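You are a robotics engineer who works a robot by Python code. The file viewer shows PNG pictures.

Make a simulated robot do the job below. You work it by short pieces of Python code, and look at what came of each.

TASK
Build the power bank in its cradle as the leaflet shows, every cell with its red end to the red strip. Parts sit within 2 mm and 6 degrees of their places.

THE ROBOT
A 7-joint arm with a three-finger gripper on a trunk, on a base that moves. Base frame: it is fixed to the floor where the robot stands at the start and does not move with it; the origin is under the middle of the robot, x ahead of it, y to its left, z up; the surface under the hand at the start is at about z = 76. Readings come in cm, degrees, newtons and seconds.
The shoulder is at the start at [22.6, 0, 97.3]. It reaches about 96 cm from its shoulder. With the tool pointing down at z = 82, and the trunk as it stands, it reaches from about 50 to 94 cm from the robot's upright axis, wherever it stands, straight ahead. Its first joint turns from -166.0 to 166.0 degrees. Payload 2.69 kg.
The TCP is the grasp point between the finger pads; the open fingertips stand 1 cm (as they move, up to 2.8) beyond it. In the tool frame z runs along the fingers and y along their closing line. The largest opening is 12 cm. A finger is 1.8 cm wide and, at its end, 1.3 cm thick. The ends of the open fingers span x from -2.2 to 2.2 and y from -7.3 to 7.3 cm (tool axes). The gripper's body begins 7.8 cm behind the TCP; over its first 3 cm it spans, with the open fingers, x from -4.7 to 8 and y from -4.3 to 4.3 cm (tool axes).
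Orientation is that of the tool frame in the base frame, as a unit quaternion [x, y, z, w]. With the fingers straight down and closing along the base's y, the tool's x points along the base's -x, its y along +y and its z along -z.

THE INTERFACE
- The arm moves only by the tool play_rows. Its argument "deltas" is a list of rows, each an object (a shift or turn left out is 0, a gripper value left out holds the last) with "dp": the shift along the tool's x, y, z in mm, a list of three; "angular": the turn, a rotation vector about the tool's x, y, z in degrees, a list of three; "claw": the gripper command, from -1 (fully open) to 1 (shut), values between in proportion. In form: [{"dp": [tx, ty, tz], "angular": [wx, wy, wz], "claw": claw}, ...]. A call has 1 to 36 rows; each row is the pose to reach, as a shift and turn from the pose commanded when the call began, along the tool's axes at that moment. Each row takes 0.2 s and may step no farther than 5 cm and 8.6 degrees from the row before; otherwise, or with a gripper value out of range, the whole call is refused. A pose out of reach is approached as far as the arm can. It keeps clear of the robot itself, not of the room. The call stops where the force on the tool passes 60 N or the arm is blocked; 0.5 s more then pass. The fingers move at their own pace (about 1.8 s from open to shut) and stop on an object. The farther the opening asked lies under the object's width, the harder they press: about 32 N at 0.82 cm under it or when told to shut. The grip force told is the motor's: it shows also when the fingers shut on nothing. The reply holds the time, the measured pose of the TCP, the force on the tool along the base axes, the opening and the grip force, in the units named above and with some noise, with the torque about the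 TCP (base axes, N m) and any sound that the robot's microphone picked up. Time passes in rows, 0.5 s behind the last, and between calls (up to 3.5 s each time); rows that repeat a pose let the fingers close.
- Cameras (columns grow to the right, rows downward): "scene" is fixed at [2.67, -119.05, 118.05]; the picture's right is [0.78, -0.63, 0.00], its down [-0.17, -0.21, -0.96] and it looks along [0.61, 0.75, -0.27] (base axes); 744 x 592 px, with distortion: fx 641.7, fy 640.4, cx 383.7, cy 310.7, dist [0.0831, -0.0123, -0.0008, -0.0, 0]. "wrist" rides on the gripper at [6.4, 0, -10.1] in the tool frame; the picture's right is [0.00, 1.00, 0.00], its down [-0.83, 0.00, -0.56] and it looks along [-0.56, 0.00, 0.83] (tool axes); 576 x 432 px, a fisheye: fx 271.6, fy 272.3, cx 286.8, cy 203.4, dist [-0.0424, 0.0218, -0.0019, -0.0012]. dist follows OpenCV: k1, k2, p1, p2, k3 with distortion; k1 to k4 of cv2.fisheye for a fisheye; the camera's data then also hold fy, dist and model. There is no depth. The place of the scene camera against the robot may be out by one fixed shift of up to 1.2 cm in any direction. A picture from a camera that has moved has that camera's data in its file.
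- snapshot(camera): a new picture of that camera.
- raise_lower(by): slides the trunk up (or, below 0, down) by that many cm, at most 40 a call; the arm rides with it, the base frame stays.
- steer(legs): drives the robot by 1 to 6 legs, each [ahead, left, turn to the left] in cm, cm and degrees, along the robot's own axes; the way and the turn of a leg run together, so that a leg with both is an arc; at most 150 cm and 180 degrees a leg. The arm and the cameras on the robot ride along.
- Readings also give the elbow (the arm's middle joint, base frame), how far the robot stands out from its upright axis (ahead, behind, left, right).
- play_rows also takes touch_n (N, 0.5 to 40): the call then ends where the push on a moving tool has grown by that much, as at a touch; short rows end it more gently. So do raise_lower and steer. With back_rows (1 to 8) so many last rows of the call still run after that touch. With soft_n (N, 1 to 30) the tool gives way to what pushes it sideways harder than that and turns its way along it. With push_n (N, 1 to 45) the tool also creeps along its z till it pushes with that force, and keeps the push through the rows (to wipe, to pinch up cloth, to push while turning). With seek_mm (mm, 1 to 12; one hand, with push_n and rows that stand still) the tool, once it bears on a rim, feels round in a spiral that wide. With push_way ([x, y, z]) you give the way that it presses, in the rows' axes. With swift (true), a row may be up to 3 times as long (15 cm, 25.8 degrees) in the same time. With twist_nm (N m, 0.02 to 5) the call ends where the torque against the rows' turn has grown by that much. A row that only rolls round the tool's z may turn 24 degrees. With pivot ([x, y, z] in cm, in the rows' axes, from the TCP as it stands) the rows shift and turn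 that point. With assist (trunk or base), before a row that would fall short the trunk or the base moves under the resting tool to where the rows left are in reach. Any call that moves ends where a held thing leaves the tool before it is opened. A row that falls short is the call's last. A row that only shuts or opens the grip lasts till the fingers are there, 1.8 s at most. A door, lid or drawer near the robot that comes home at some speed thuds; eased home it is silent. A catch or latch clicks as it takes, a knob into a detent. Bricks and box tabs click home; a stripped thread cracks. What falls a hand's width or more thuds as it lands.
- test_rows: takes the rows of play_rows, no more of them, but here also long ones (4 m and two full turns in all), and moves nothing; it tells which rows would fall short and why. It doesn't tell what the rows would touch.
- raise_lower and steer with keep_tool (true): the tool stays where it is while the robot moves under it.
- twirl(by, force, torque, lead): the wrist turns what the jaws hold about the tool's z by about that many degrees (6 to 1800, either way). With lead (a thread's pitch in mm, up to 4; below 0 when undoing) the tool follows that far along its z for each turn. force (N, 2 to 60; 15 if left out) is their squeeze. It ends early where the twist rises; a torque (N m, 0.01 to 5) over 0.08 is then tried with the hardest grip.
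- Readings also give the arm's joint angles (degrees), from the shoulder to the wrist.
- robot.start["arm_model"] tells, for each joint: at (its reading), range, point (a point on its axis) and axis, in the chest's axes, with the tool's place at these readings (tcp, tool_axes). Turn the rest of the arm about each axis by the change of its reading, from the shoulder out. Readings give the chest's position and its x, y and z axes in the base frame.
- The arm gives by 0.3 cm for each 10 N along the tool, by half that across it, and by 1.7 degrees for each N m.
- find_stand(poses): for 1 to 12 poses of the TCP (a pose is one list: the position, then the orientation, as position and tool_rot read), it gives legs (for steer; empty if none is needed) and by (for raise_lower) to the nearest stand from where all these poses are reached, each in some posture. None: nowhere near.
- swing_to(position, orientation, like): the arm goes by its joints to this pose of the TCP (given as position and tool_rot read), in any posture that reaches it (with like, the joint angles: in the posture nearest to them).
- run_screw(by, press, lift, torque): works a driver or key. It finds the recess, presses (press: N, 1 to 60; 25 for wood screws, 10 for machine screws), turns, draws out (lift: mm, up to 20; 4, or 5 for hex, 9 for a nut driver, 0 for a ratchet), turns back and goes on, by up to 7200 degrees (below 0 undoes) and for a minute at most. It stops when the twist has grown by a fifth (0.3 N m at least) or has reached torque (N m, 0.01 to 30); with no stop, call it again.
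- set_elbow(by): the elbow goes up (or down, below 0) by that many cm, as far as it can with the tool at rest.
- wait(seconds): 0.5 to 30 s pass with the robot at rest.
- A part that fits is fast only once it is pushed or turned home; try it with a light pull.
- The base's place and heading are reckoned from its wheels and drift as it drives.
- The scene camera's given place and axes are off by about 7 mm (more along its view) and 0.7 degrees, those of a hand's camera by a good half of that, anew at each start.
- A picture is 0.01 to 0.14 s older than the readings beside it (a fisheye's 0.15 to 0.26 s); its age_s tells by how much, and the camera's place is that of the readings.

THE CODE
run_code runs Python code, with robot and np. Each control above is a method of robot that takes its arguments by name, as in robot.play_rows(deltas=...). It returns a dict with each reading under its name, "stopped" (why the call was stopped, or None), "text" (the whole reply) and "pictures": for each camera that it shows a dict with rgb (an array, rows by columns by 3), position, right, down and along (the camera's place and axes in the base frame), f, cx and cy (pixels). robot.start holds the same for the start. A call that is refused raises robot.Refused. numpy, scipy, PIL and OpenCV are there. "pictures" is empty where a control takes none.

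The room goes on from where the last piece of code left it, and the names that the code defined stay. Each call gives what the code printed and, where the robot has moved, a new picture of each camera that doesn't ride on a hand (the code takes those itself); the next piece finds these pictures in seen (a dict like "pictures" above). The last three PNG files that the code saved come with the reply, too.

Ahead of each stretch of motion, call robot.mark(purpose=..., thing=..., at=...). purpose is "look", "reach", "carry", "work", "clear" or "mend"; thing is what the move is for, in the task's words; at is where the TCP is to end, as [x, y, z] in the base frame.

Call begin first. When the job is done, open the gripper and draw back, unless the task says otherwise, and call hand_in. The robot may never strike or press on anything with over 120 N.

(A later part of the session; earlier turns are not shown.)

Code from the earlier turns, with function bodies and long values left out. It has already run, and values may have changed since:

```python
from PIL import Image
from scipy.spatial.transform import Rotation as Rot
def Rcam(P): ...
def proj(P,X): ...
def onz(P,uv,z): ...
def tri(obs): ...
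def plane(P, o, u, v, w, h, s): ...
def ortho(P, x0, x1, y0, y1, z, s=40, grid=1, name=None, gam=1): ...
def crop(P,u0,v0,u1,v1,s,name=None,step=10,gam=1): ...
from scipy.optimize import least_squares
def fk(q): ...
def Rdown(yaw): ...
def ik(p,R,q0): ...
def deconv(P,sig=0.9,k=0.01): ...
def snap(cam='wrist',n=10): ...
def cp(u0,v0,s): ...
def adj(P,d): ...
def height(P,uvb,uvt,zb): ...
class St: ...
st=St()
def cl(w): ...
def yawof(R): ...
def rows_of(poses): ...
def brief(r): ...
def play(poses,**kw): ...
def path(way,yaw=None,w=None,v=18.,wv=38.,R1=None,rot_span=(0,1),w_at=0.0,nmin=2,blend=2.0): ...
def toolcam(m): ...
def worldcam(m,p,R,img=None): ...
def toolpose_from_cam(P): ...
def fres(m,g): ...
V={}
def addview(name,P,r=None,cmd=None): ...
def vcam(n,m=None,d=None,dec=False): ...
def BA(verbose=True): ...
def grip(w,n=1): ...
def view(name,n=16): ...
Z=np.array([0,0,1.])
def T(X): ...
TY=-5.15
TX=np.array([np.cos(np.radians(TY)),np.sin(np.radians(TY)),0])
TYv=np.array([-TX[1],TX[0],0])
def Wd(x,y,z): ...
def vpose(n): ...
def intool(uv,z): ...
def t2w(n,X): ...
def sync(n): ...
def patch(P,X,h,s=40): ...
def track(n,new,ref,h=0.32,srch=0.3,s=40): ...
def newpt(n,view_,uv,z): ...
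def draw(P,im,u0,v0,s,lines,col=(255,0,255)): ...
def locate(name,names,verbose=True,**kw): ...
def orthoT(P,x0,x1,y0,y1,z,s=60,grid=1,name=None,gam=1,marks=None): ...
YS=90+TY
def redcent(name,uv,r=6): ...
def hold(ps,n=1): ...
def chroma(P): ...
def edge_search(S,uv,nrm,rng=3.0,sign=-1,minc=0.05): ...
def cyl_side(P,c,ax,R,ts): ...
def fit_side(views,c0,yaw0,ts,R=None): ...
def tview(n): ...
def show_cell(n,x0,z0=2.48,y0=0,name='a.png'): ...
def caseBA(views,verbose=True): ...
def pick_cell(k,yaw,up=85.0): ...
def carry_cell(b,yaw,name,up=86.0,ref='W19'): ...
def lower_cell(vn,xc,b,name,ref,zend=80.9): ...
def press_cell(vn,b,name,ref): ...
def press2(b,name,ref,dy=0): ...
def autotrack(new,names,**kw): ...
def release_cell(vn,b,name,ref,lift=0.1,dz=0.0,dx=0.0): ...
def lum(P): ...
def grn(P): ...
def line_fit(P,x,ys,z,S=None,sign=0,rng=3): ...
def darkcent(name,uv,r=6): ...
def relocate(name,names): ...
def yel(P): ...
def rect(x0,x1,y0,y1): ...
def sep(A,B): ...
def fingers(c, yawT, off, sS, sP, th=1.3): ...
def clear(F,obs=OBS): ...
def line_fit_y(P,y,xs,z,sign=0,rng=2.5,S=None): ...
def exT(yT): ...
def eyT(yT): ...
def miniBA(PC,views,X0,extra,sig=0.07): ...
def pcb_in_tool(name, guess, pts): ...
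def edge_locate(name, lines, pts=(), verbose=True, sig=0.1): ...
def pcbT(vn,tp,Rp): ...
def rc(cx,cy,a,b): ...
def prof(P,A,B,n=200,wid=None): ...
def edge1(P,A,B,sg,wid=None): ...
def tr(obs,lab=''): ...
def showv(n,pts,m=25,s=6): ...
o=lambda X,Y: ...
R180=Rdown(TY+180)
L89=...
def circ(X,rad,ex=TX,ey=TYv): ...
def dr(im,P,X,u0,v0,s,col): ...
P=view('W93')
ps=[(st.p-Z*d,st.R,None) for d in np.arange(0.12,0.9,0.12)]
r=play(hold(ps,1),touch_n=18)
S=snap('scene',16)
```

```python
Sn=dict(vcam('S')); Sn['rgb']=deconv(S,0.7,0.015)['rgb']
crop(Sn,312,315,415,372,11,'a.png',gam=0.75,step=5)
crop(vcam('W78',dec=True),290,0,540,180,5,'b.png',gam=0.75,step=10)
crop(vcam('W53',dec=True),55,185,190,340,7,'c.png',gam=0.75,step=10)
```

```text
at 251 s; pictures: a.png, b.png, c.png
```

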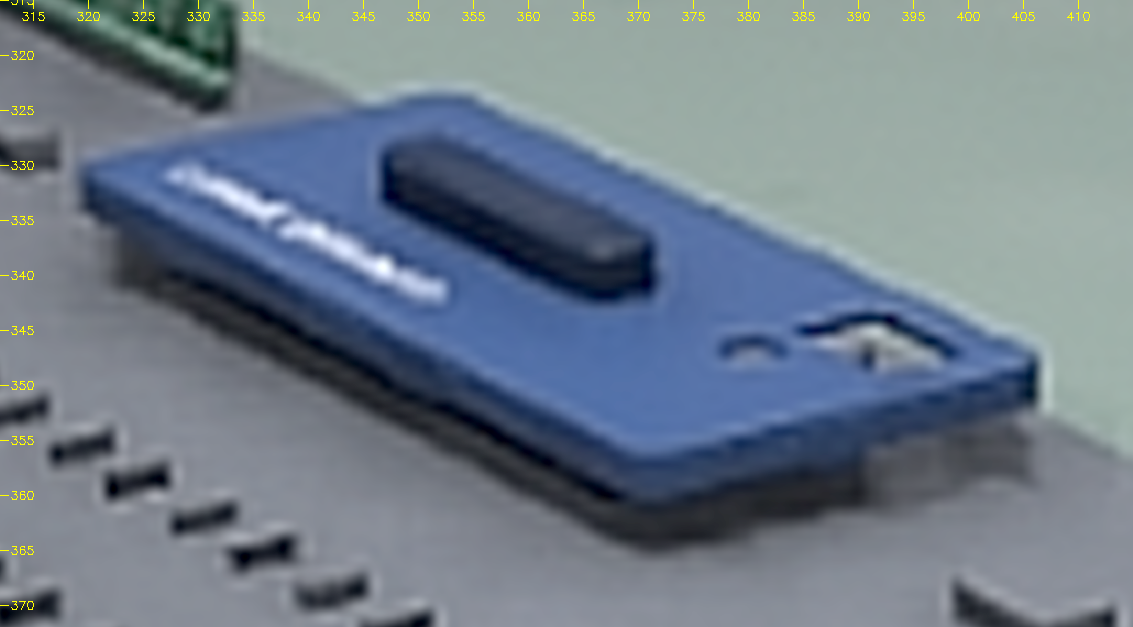

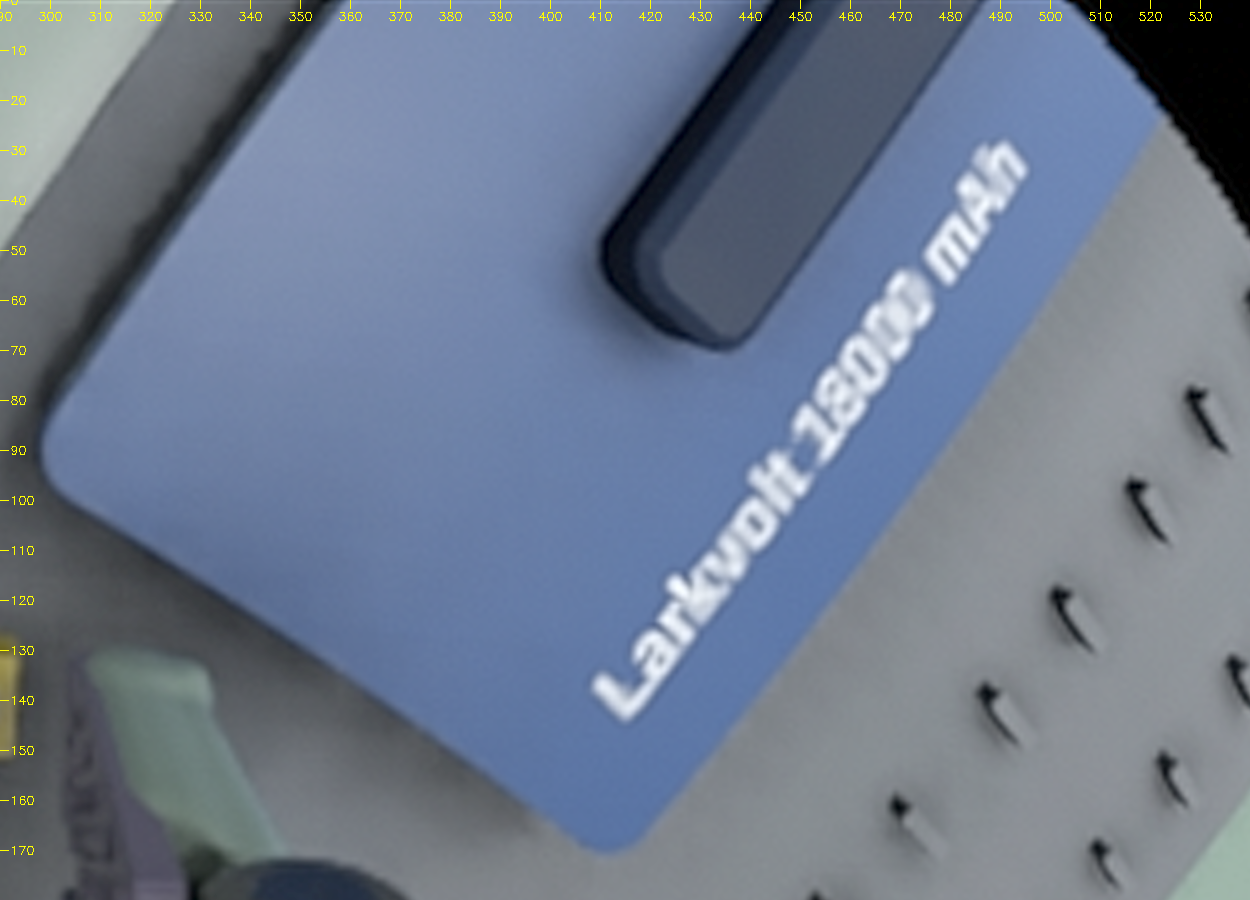

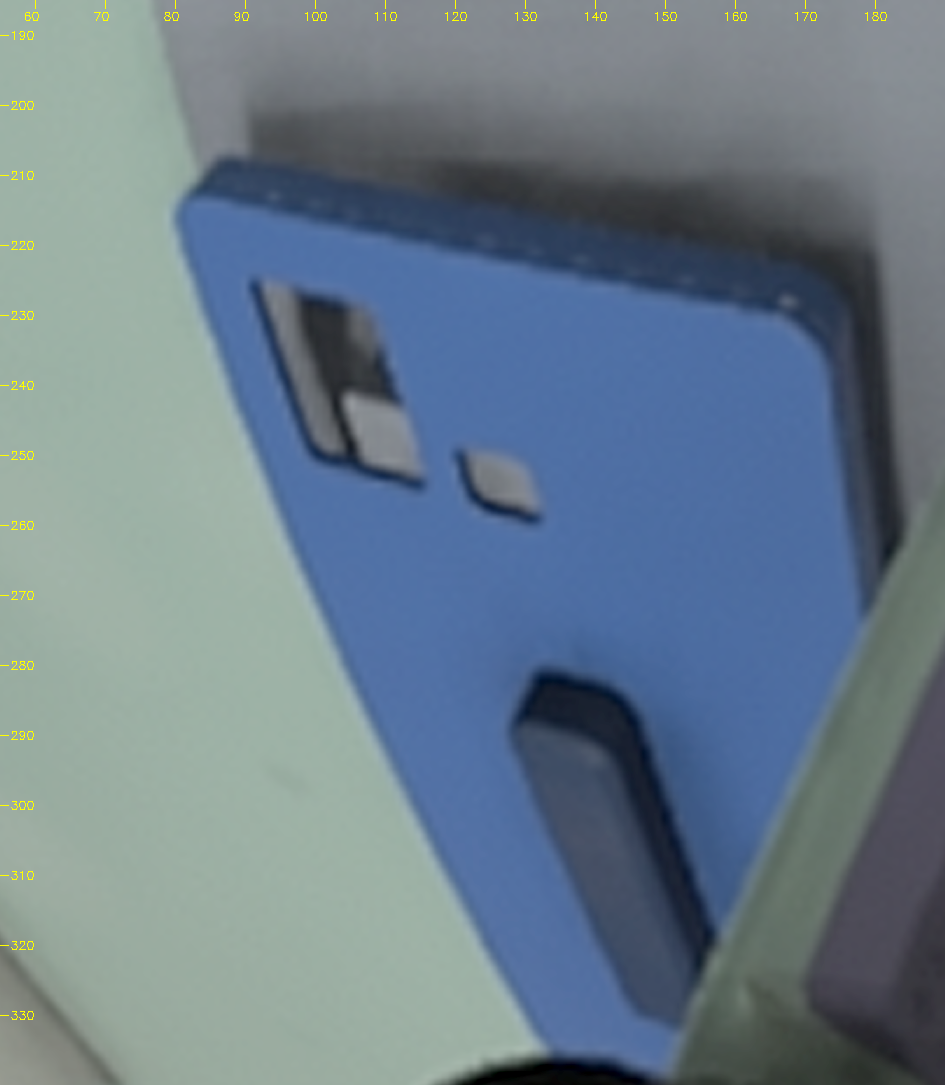

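```python
def blu(P):
    I=P['rgb'].astype(float); return I[...,2]-0.5*(I[...,0]+I[...,1])
def lidX(q,xy,z=None):
    a=np.radians(q[3]); xy=np.atleast_2d(xy)
    X=np.c_[q[0]+xy[:,0]*np.cos(a)-xy[:,1]*np.sin(a),q[1]+xy[:,0]*np.sin(a)+xy[:,1]*np.cos(a),np.full(len(xy),q[2] if z is None else z)]
    return np.array([Wd(*x) for x in X])
cams={'W78':vcam('W78',dec=True),'W53':vcam('W53',dec=True),'W17':vcam('W17',dec=True),'W1':vcam('W1',dec=True),'S':Sn,'W80':vcam('W80',dec=True),'W69':vcam('W69',dec=True)}
# silhouette edges only (top edge, far side): (view, side, range)
E=[('W78','+y',(-3,3)),('W78','-x',(2,8.5)),('W53','+x',(-8.5,7)),('W17','+x',(-8.5,-4)),('W17','+x',(7,8.5)),('W17','+y',(-3,3)),('W1','+x',(-8.5,8.5)),('W1','+y',(-3,3)),('W1','-y',(-3,3)),('S','+x',(-8.5,8.5)),('S','+y',(-3,3)),('W17','-y',(-3,3))]
q=np.array([22.35,13.9,78.25,0,4.2,9.65])
def edgepts(q,side,rg,n=14):
    t=np.linspace(*rg,n)
    if side[1]=='x': xy=np.c_[np.full(n,q[4]*(1 if side[0]=='+' else -1)),t]; nr=np.array([1.,0])*(1 if side[0]=='+' else -1); tg=np.array([0,1.])
    else: xy=np.c_[t,np.full(n,q[5]*(1 if side[0]=='+' else -1))]; nr=np.array([0,1.])*(1 if side[0]=='+' else -1); tg=np.array([1.,0])
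    return xy,nr,tg
for it in range(3):
    obs=[]
    for n,side,rg in E:
        P=cams[n]; xy,nr,tg=edgepts(q,side,rg); uv=proj(P,lidX(q,xy)); t=proj(P,lidX(q,xy+0.01*tg))-uv; t/=np.linalg.norm(t,axis=1)[:,None]; nn=np.c_[-t[:,1],t[:,0]]
        o=proj(P,lidX(q,xy+0.01*nr))-uv; nn*=np.sign((nn*o).sum(1))[:,None]
        e,ok=edge_search(blu(P),uv,nn,4 if it==0 else 2.5,-1,1.5); obs.append((n,side,rg,e,nn,ok))
    def f(q): return np.concatenate([(((proj(cams[n],lidX(q,edgepts(q,side,rg)[0]))-e)*nn).sum(1))[ok] for n,side,rg,e,nn,ok in obs])
    q=least_squares(f,q,loss='soft_l1').x
print(q.round(3)); qL=q.copy()
for n,side,rg,e,nn,ok in obs: print(n,side,ok.sum(),(((proj(cams[n],lidX(q,edgepts(q,side,rg)[0]))-e)*nn).sum(1))[ok].mean().round(2))
a=orthoT(cams['W53'],17,28,3,14,q[2],s=60,gam=0.8);b=orthoT(cams['W17'],17,28,3,14,q[2],s=60,gam=0.8)
Image.fromarray(np.hstack([a,b])).save('a.png')
orthoT(cams['W78'],17,28,12,25,q[2],s=60,gam=0.8,name='b.png');
```

```text
[ 2.2539e+01  1.3901e+01  7.8100e+01 -7.0000e-03  4.2290e+00  9.7070e+00]
W78 +y 14 0.08
W78 -x 14 -0.0
W53 +x 14 -0.24
W17 +x 14 0.17
W17 +x 14 0.12
W17 +y 14 -0.22
W1 +x 14 -0.08
W1 +y 14 -0.09
W1 -y 14 -0.09
S +x 14 0.11
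S +y 14 0.11
W17 -y 14 0.04
at 251 s; pictures: a.png, b.png
```

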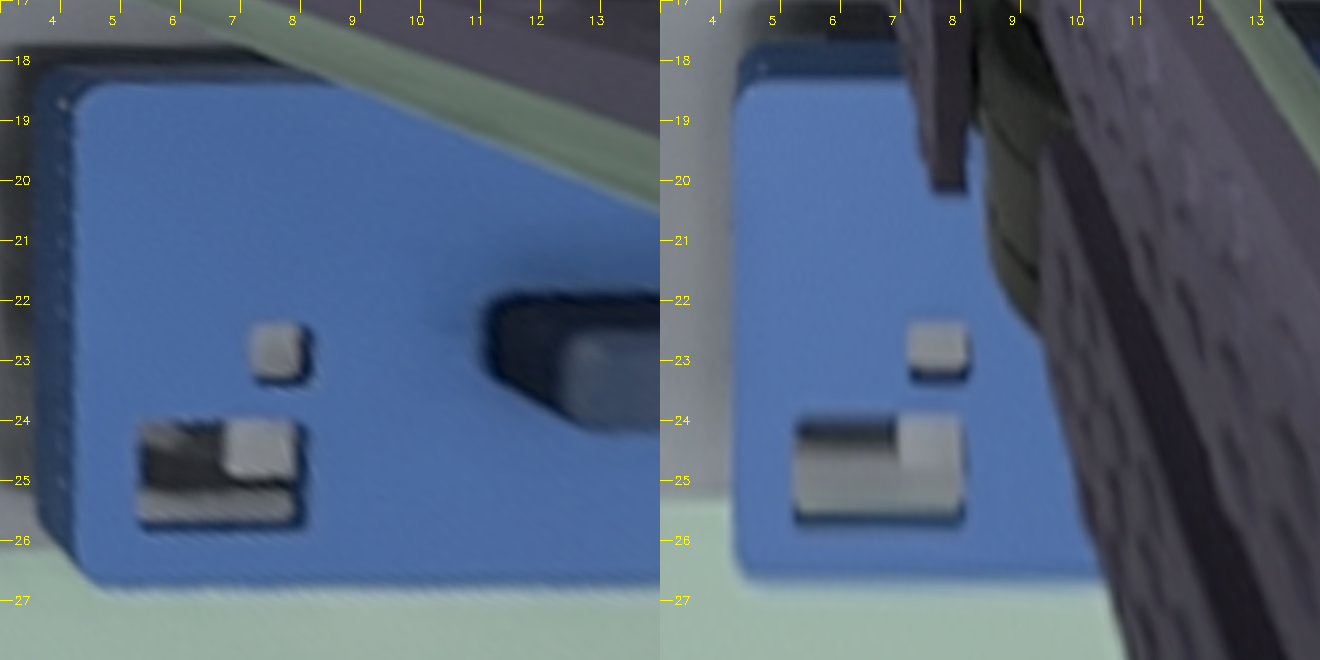

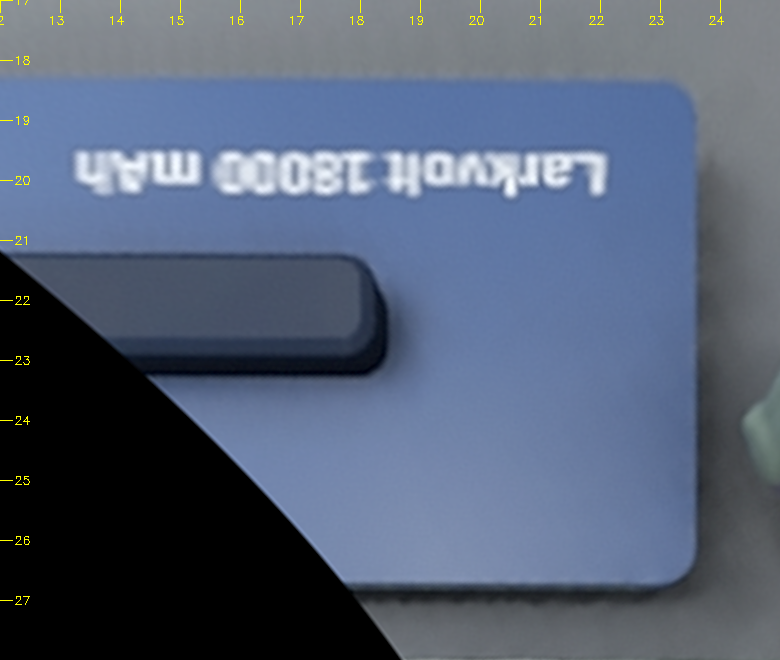

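```python
robot.mark(purpose='reach',thing='lid',at=list(map(float,Wd(22.55,14.15,81.1))))
p0=T(st.p)[0]
ps=path([Wd(p0[0],p0[1],85.5),Wd(22.55,14.15,85.5),Wd(22.55,14.15,82.3)],yaw=YS,w=2.6,w_at=0.15,blend=2.0,rot_span=(0.07,0.9),wv=42)
r=play(hold(ps,2))
print(T(np.array(r['position'])),r['stopped'])
P=view('W94')
Image.fromarray(P['rgb']).resize((1152,864),Image.BICUBIC).save('b.png')
S=snap('scene',16);crop(deconv(S,0.7,0.015),215,345,325,425,10,'c.png',gam=0.8)
```

```text
t 254.5 pos [75.22, -24.43, 82.23] yaw 84.4 z [-0.003  0.    -1.   ] F [-0.1, 0.6, 0.8] T [0.01, 0.0, -0.05] w 2.54 0.1 q [-36.3, 95.4, 83.6, 80.4, 85.6, 97.4, 50.6] STOP None
    mean force: [-0.17, 0.01, -0.02] | joints allow a turn about the tool's z of: [120.0, -220.0]
[[22.664 14.127 82.23 ]] None
at 255 s; pictures: scene, b.png, c.png
```

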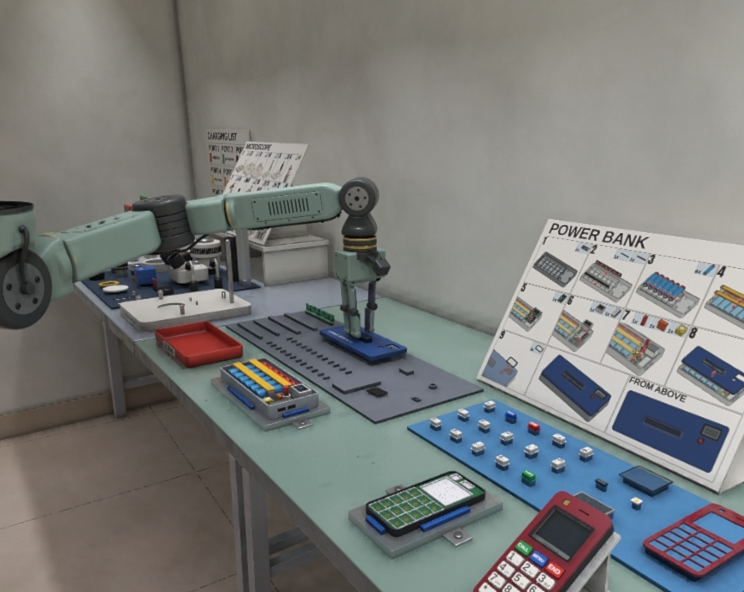

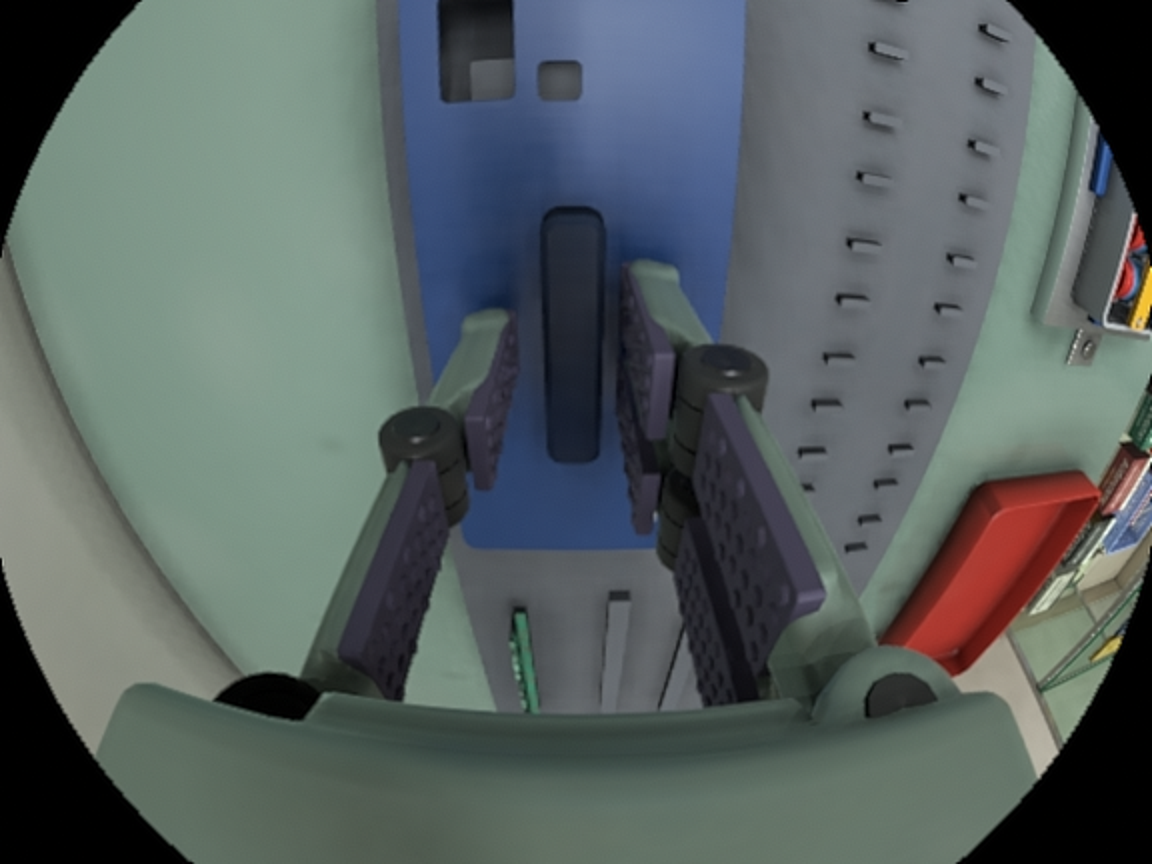

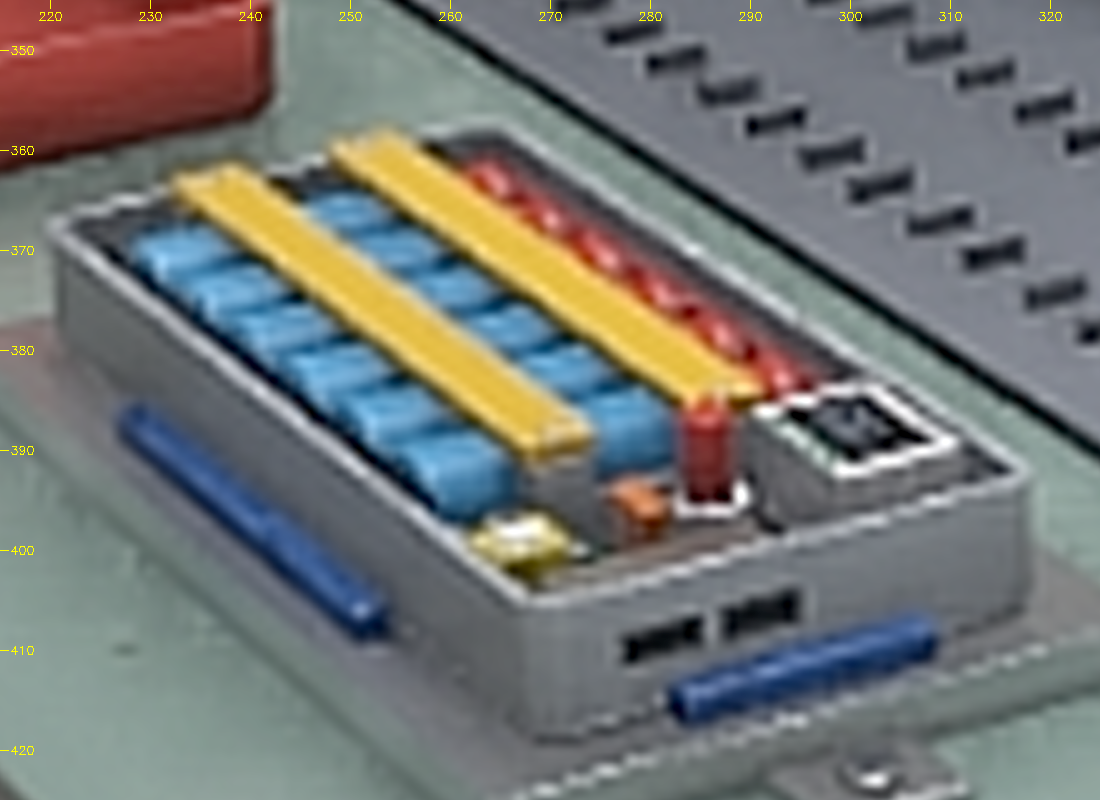

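```python
# lid frame: x,y as the bench, z up, origin at the top's centre. In the tool (yaw 90): lid x = -tool y, lid y = -tool x, lid z = -tool z
R0L=np.array([[0,-1,0],[-1,0,0],[0,0,-1.]])
def lid2tool(m,X): return m[:3]+np.atleast_2d(X)@(Rot.from_rotvec(m[3:]).as_matrix()@R0L).T
HX,HY=qL[4],qL[5]
LE=[((HX,-8,0),(HX,-3,0),(1,0,0),-1,10),((HX,-3,0),(HX,1.5,0),(1,0,0),-1,8),((-HX,-8,0),(-HX,-3,0),(-1,0,0),-1,10),((-HX,-3,0),(-HX,0.5,0),(-1,0,0),-1,8),
    ((-2.5,HY,0),(3.2,HY,0),(0,1,0),-1,10),
    ((0.34-0.515,-6.5,0),(0.34-0.515,-6.0,0),(1,0,0),-1,3),((0.34+0.515,-6.5,0),(0.34+0.515,-6.0,0),(-1,0,0),-1,3),
    ((0.1,-6.24-0.515,0),(0.6,-6.24-0.515,0),(0,1,0),-1,3),((0.1,-6.24+0.515,0),(0.6,-6.24+0.515,0),(0,-1,0),-1,3)]
def lid_in_tool(name,m0,tilt=0.006,fn=blu,LE=LE):
    P=tview(name); m=m0.copy(); I=fn(P)
    for it in range(3):
        obs=[]
        for A,B,nr,sg,n in LE:
            X=np.linspace(A,B,n); uv=proj(P,lid2tool(m,X)); t=proj(P,lid2tool(m,X+0.01*(np.array(B)-A)))-uv; t/=np.linalg.norm(t,axis=1)[:,None]; nn=np.c_[-t[:,1],t[:,0]]
            o=proj(P,lid2tool(m,X+0.01*np.array(nr)))-uv; nn*=np.sign((nn*o).sum(1))[:,None]
            e,ok=edge_search(I,uv,nn,5 if it==0 else 2.2,sg,1.5); obs.append((X[ok],e[ok],nn[ok]))
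        f=lambda m:np.concatenate([((proj(P,lid2tool(m,X))-e)*nn).sum(1)/0.35/np.sqrt(max(len(X),4)/4) for X,e,nn in obs if len(X)]+[(m[3:5]-m0[3:5])/tilt,(m[:3]-m0[:3])/0.4])
        m=least_squares(f,m,loss='soft_l1').x
    print(name,[(len(X),float(((proj(P,lid2tool(m,X))-e)*nn).sum(1).mean().round(2))) for X,e,nn in obs if len(X)],m[:3].round(3),np.degrees(m[3:]).round(2))
    return m
p,R=vpose('W94'); print(T(p),yawof(R)-TY)
m0=np.r_[(Wd(qL[0],qL[1],qL[2])-p)@R,0,0,0]; print(m0)
mL=lid_in_tool('W94',m0)
print(T(t2w('W94',mL[:3])))
X=intool(np.array([[271,125],[302.5,125],[274,215],[300.5,215],[286.5,103.3]]),mL[2]-0.3);print(X)
```

```text
[[22.685 14.193 82.229]] 89.74188444324894
[0.28755025 0.13137731 4.12946864 0.         0.         0.        ]
W94 [(10, -0.21), (8, 0.1), (10, 0.07), (8, 0.09), (10, -0.05), (3, 0.06), (3, -0.31), (3, -0.09), (3, -0.11)] [0.326 0.112 4.062] [ 0.76 -0.18 -0.09]
[[22.558 13.863 78.168]]
[[ 2.15335767 -0.67258905  3.76186978]
 [ 2.15433682  0.93875508  3.76186978]
 [-3.53739597 -0.64624225  3.76186978]
 [-3.53628885  0.97941031  3.76186978]
 [ 3.30882764  0.12009977  3.76186978]]
at 255 s; pictures: none, as the robot has not moved
```

```python
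q=st.p+st.R@np.array([0,0.16,0.0])
ps=[(q-Z*d,st.R,None) for d in [0.15,0.45,0.75,0.98,1.08]]
r=play(hold(ps,1),touch_n=3)
print(T(np.array(r['position'])),r['stopped'])
r=play([(st.p,st.R,cl(0.7)),(st.p,st.R,None)])
P=view('W95')
m0=mL.copy();m0[:3]+=[0,-0.16,-1.08];m0[3:]=0
mL=lid_in_tool('W95',m0)
Image.fromarray(P['rgb']).resize((1152,864),Image.BICUBIC).save('b.png')
```

```text
t 255.9 pos [75.01, -24.43, 81.06] yaw 84.4 z [-0.003  0.    -1.   ] F [-0.5, -0.7, 2.1] T [-0.01, -0.02, 0.0] w 2.54 0.0 q [-36.8, 94.6, 84.2, 81.4, 86.1, 96.5, 50.2] STOP None
    joints allow a turn about the tool's z of: [120.0, -220.0]
[[22.455 14.108 81.06 ]] None
t 257.1 pos [75.03, -24.43, 81.02] yaw 84.6 z [ 0.  0. -1.] F [0.1, 0.1, 1.8] T [-0.01, -0.01, 0.05] w 1.59 26.9 q [-36.8, 94.6, 84.2, 81.5, 86.2, 96.4, 50.1] STOP None
    mean force: [0.69, -0.12, 2.06] | joints allow a turn about the tool's z of: [120.0, -220.0]
W95 [(10, -0.24), (8, 0.13), (10, 0.09), (8, 0.11), (10, -0.09), (3, 0.11), (3, -0.56), (3, -0.13), (3, -0.21)] [ 0.32  -0.028  3.026] [ 0.73 -0.28  0.1 ]
at 257 s; pictures: scene, b.png
```

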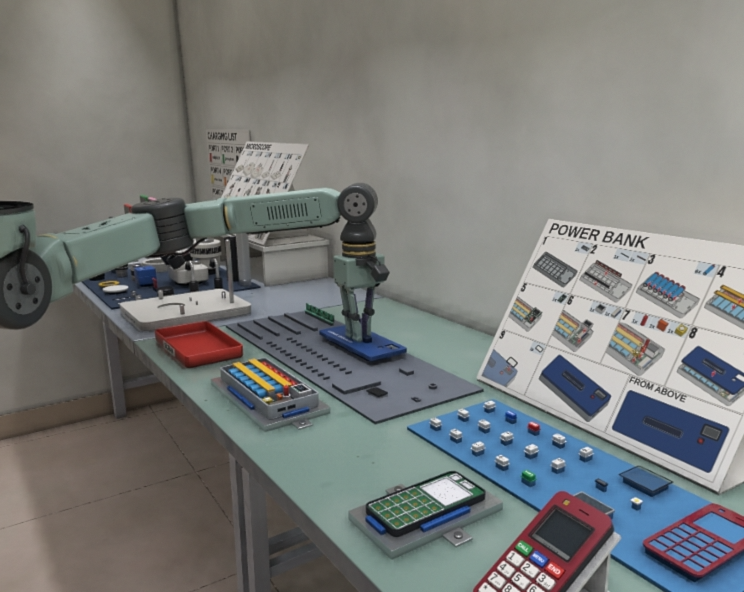

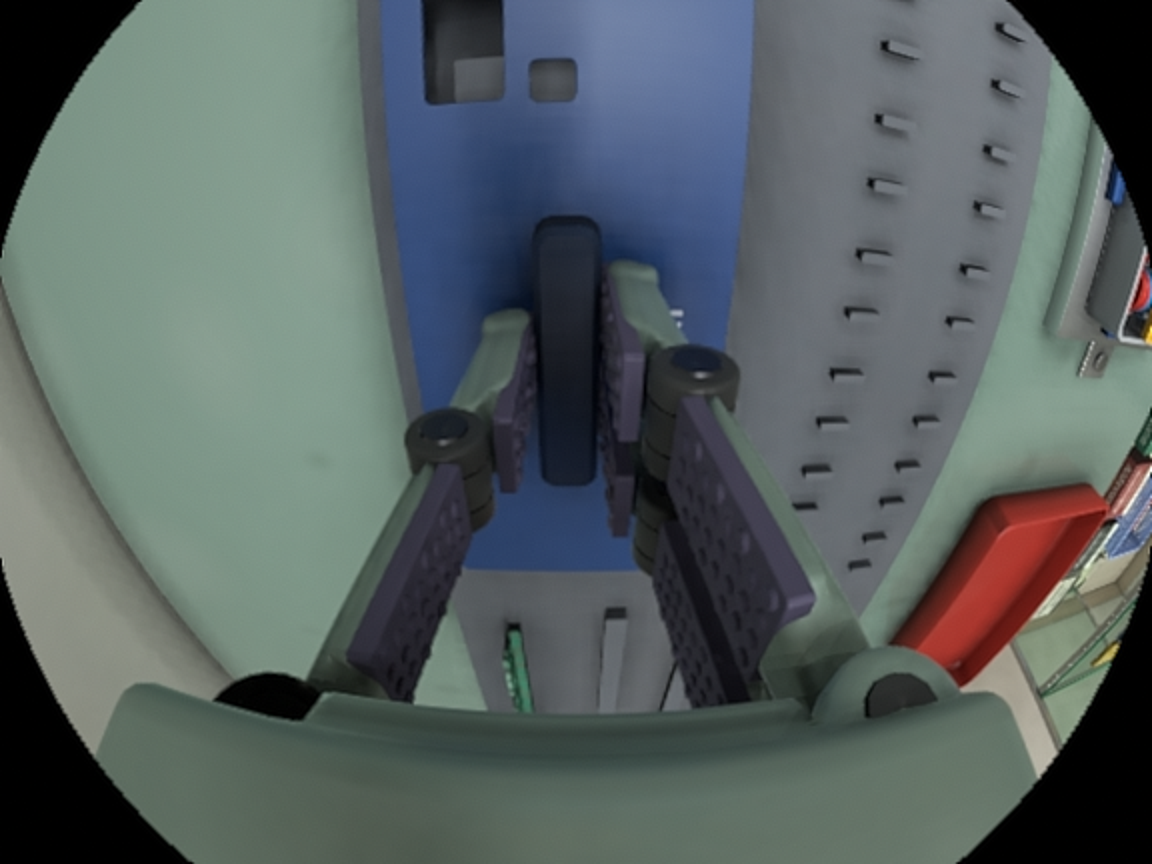

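```python
sync('W95')
robot.mark(purpose='carry',thing='lid',at=list(map(float,Wd(-2.29,3.37,82.75))))
p0=T(st.p)[0]
ps=path([Wd(p0[0],p0[1],86.5),Wd(-2.29,3.37,86.5),Wd(-2.29,3.37,84.4)],yaw=YS,blend=2.0,v=14)
r=play(hold(ps,2))
print(T(np.array(r['position'])),r['stopped'])
P=view('W96')
mL2=lid_in_tool('W96',np.r_[mL[:3],0,0,0])
Image.fromarray(P['rgb']).resize((1152,864),Image.BICUBIC).save('b.png')
S=snap('scene',16);crop(deconv(S,0.7,0.015),210,335,330,425,10,'c.png',gam=0.8)
```

```text
t 260.8 pos [49.44, -32.85, 84.47] yaw 84.5 z [ 0.  0. -1.] F [-0.1, 0.7, -0.1] T [-0.06, 0.04, -0.02] w 1.59 27.0 q [-46.0, 102.0, 77.0, 129.9, 72.4, 92.1, 9.7] STOP None
    mean force: [0.08, 0.39, -0.85] | joints allow a turn about the tool's z of: [160.0, -190.0]
[[-2.256  3.427 84.47 ]] None
W96 [(10, -0.2), (8, 0.09), (10, 0.05), (8, 0.07), (10, -0.1), (3, -0.08), (3, -0.65), (3, -0.21), (3, -0.38)] [ 0.324 -0.031  3.048] [ 0.4  -0.34  0.06]
at 261 s; pictures: scene, b.png, c.png
```

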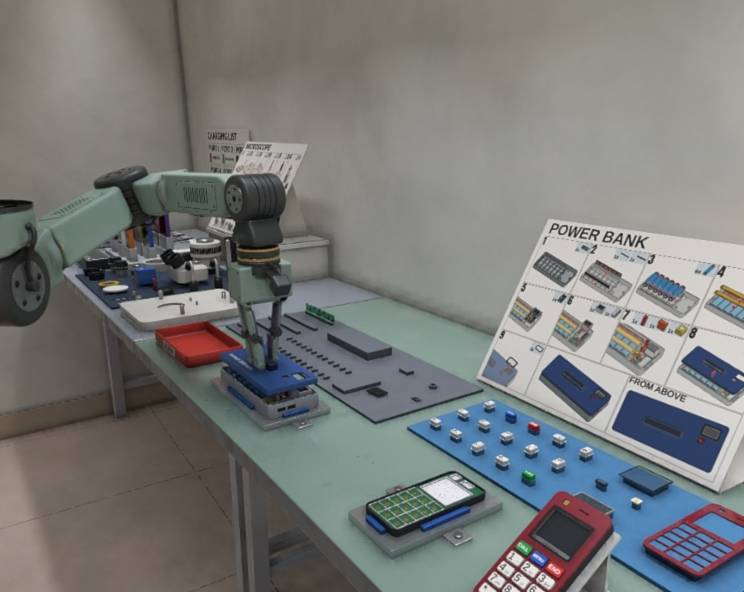

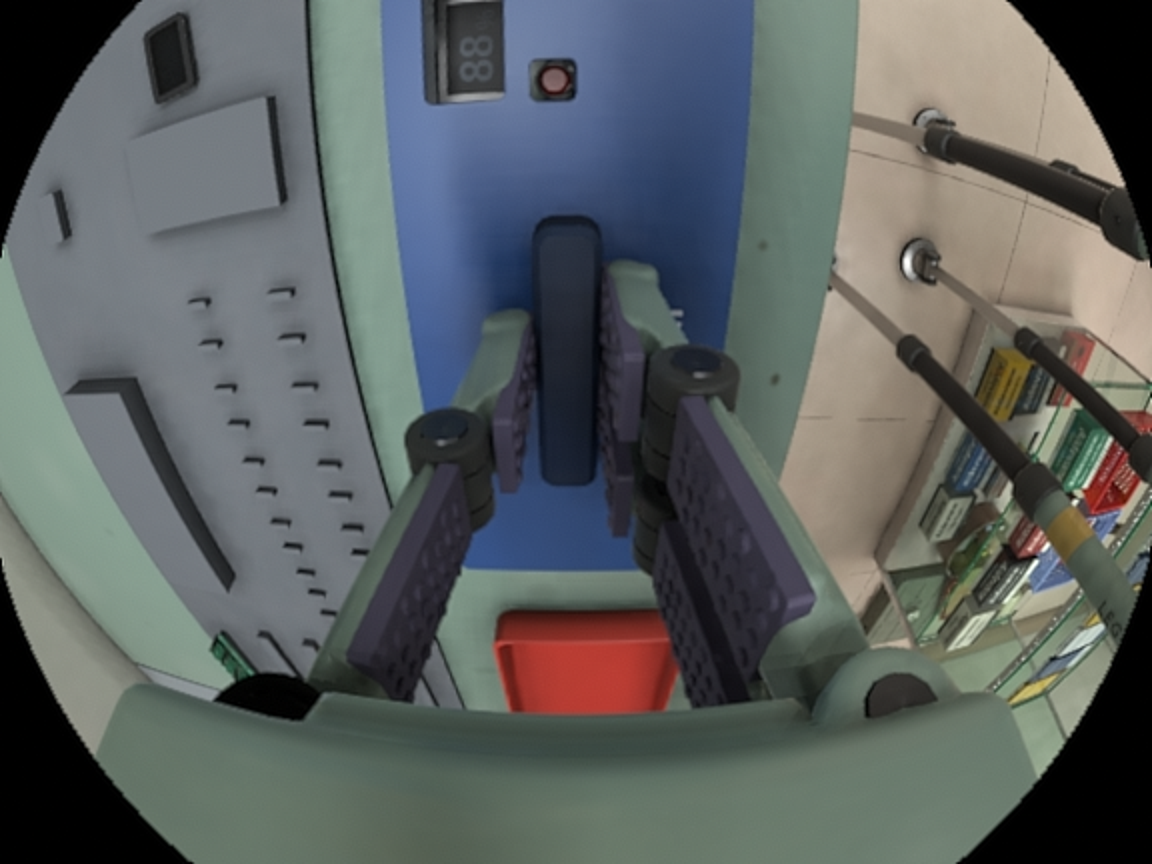

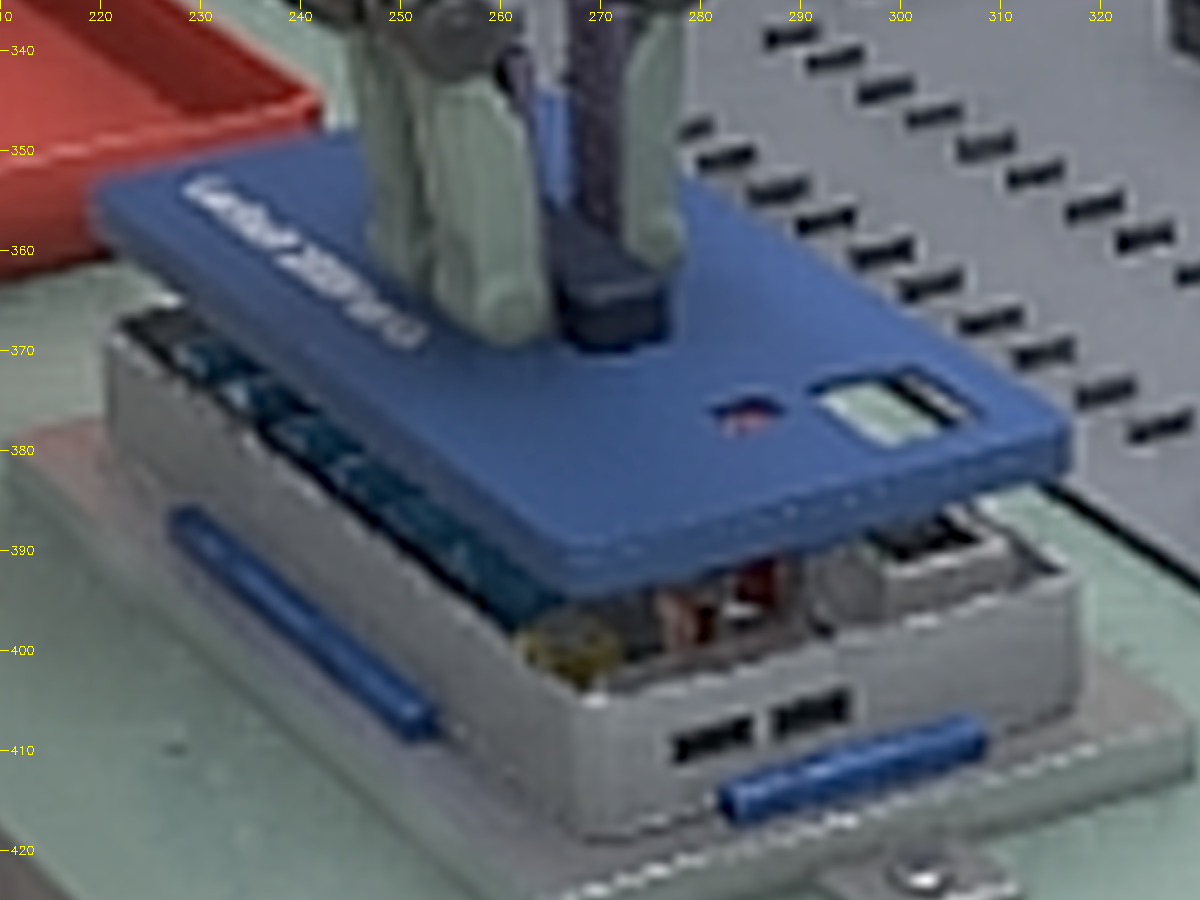

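```python
def grn(P):
    I=P['rgb'].astype(float); return I[...,1]-0.5*(I[...,0]+I[...,2])
def matline(n,y0,y1,z=75.85,x0=6.4):
    P=vcam(n,dec=True); X=np.array([Wd(x0,y,z) for y in np.linspace(y0,y1,24)]); uv=proj(P,X)
    t=proj(P,X+0.01*TYv)-uv; t/=np.linalg.norm(t,axis=1)[:,None]; nn=np.c_[-t[:,1],t[:,0]]; o=proj(P,X+0.01*TX)-uv; nn*=np.sign((nn*o).sum(1))[:,None]
    e,ok=edge_search(lum(P),uv,nn,5,-1,1.5); Q=T(onz(P,e[ok],z)); k=np.polyfit(Q[:,1],Q[:,0],1)
    print(n,ok.sum(),'x at y=0 %.3f'%k[1],'slope deg %.3f'%np.degrees(k[0]),'rms %.3f'%np.std(np.polyval(k,Q[:,1])-Q[:,0]))
for n in ['W69','W70']: matline(n,-12,-0.5)
for n in ['W45','W46','W52','W4','W5']: matline(n,-3,9)
matline('W96',-5,9)
P=vcam('W96',dec=True)
crop(P,205,0,305,65,11,'a.png',gam=0.7,step=5)
p,R=vpose('W96');print(T(p),yawof(R)-TY)
# scene overlay of the case outline raised to the lid's lower edge
Sn=dict(vcam('S')); Sn['rgb']=deconv(S,0.7,0.015)['rgb']
def rrect(cx,cy,hx,hy,r,z):
    out=[]
    for sx,sy,a0 in [(1,1,0),(-1,1,90),(-1,-1,180),(1,-1,270)]:
        for a in np.radians(np.linspace(a0,a0+90,6)): out.append(Wd(cx+sx*(hx-r)+r*np.cos(a),cy+sy*(hy-r)+r*np.sin(a),z))
    return np.array(out+[out[0]])
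im=crop(Sn,210,335,330,425,10,gam=0.8)
for z,col in [(79.0,(255,255,0)),(80.72,(255,0,255)),(81.55,(0,255,255))]: dr(im,Sn,rrect(-2.26,3.05,4.2,9.65,0.65,z),210,335,10,col)
Image.fromarray(im).save('c.png')
```

```text
W69 24 x at y=0 6.405 slope deg 0.126 rms 0.005
W70 24 x at y=0 6.443 slope deg 0.134 rms 0.005
W45 24 x at y=0 6.445 slope deg 0.233 rms 0.006
W46 24 x at y=0 6.446 slope deg 0.203 rms 0.006
W52 24 x at y=0 6.443 slope deg 0.170 rms 0.006
W4 24 x at y=0 6.506 slope deg 0.012 rms 0.006
W5 24 x at y=0 6.500 slope deg 0.075 rms 0.005
W96 24 x at y=0 6.550 slope deg 0.118 rms 0.006
[[-2.244  3.458 84.451]] 89.72931789653785
at 261 s; pictures: a.png, c.png
```

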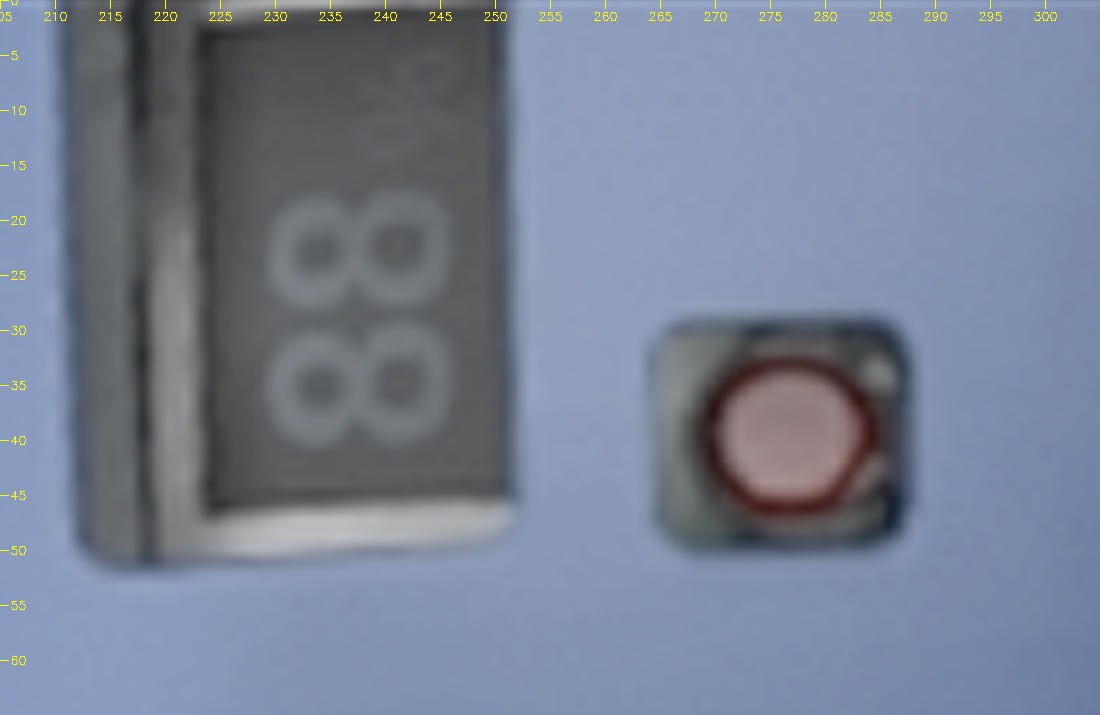

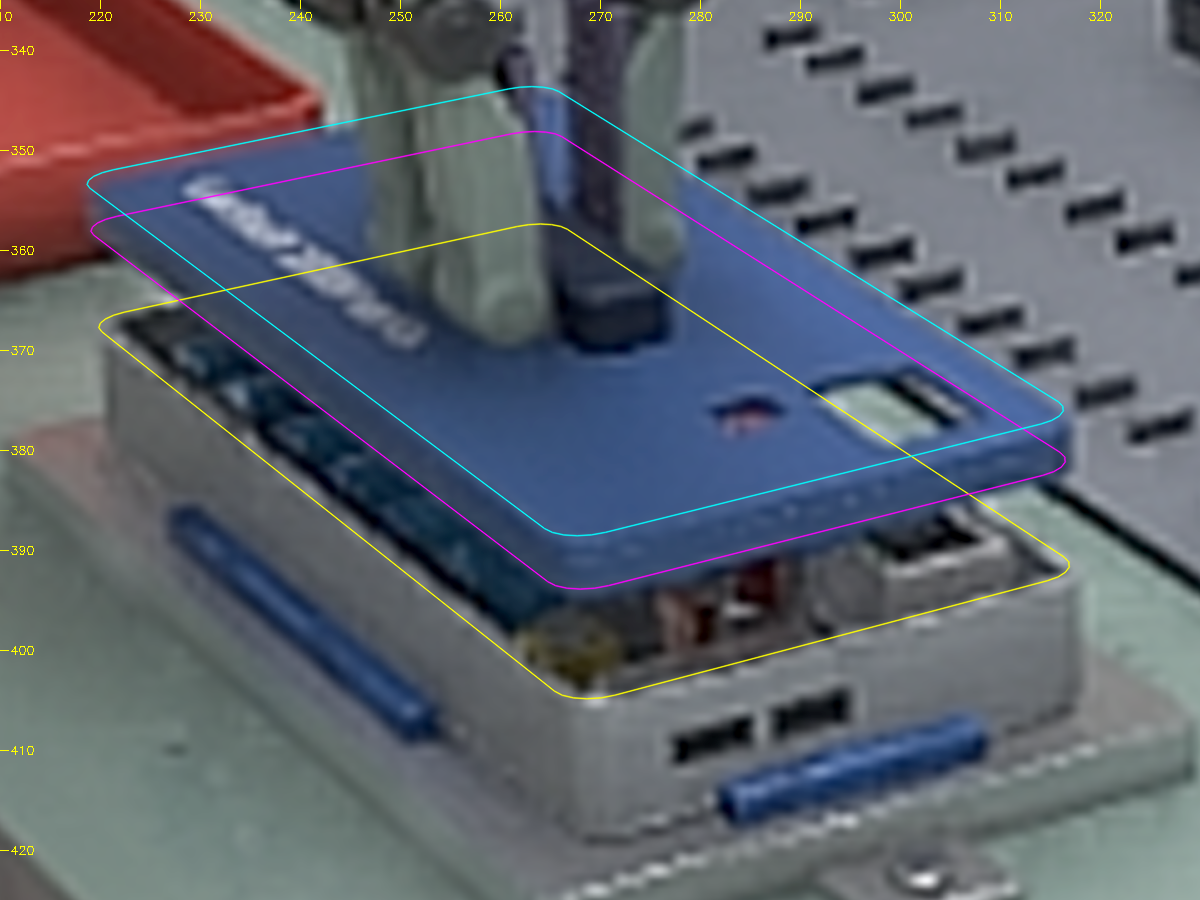

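```python
R1=Rot.from_euler('z',0.35,degrees=True).as_matrix()@st.R
ps=[(st.p-Z*d,R1,None) for d in [0.15,0.45,0.75,1.0,1.2,1.35,1.5,1.62,1.74,1.86,1.98,2.1]]
r=play(hold(ps,1),touch_n=3)
print(T(np.array(r['position'])),r['stopped'],[l for l in r['text'].split('\n') if 'heard' in l])
P=view('W97')
mL3=lid_in_tool('W97',np.r_[mL[:3],0,0,0]); matline('W97',-5,9)
crop(P,205,0,305,65,11,'a.png',gam=0.7,step=5)
S=snap('scene',16);crop(deconv(S,0.7,0.015),210,335,330,425,10,'c.png',gam=0.8)
```

```text
t 262.9 pos [49.5, -32.89, 82.86] yaw 85.1 z [-0.001  0.001 -1.   ] F [0.1, 0.0, -0.3] T [0.05, -0.02, 0.01] w 1.59 27.0 q [-46.0, 101.2, 79.0, 130.6, 74.3, 90.9, 8.9] STOP stopped in row 8: the force on the tool changed by as much as was asked; the commanded pose now lies on the row's line, as far along as the tool got
    joints allow a turn about the tool's z of: [160.0, -190.0] | stopped in row 8: the force on the tool changed by as much as was asked; the commanded pose now lies on the row's line, as far along as the tool got
[[-2.193  3.392 82.86 ]] stopped in row 8: the force on the tool changed by as much as was asked; the commanded pose now lies on the row's line, as far along as the tool got []
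W97 [(10, -0.31), (8, 0.16), (10, 0.09), (8, 0.11), (10, -0.1), (3, -0.13), (3, -0.99), (2, -0.63), (3, -0.37)] [ 0.336 -0.025  3.081] [ 0.47 -0.59  0.  ]
W97 24 x at y=0 6.578 slope deg 0.126 rms 0.007
at 263 s; pictures: scene, a.png, c.png
```

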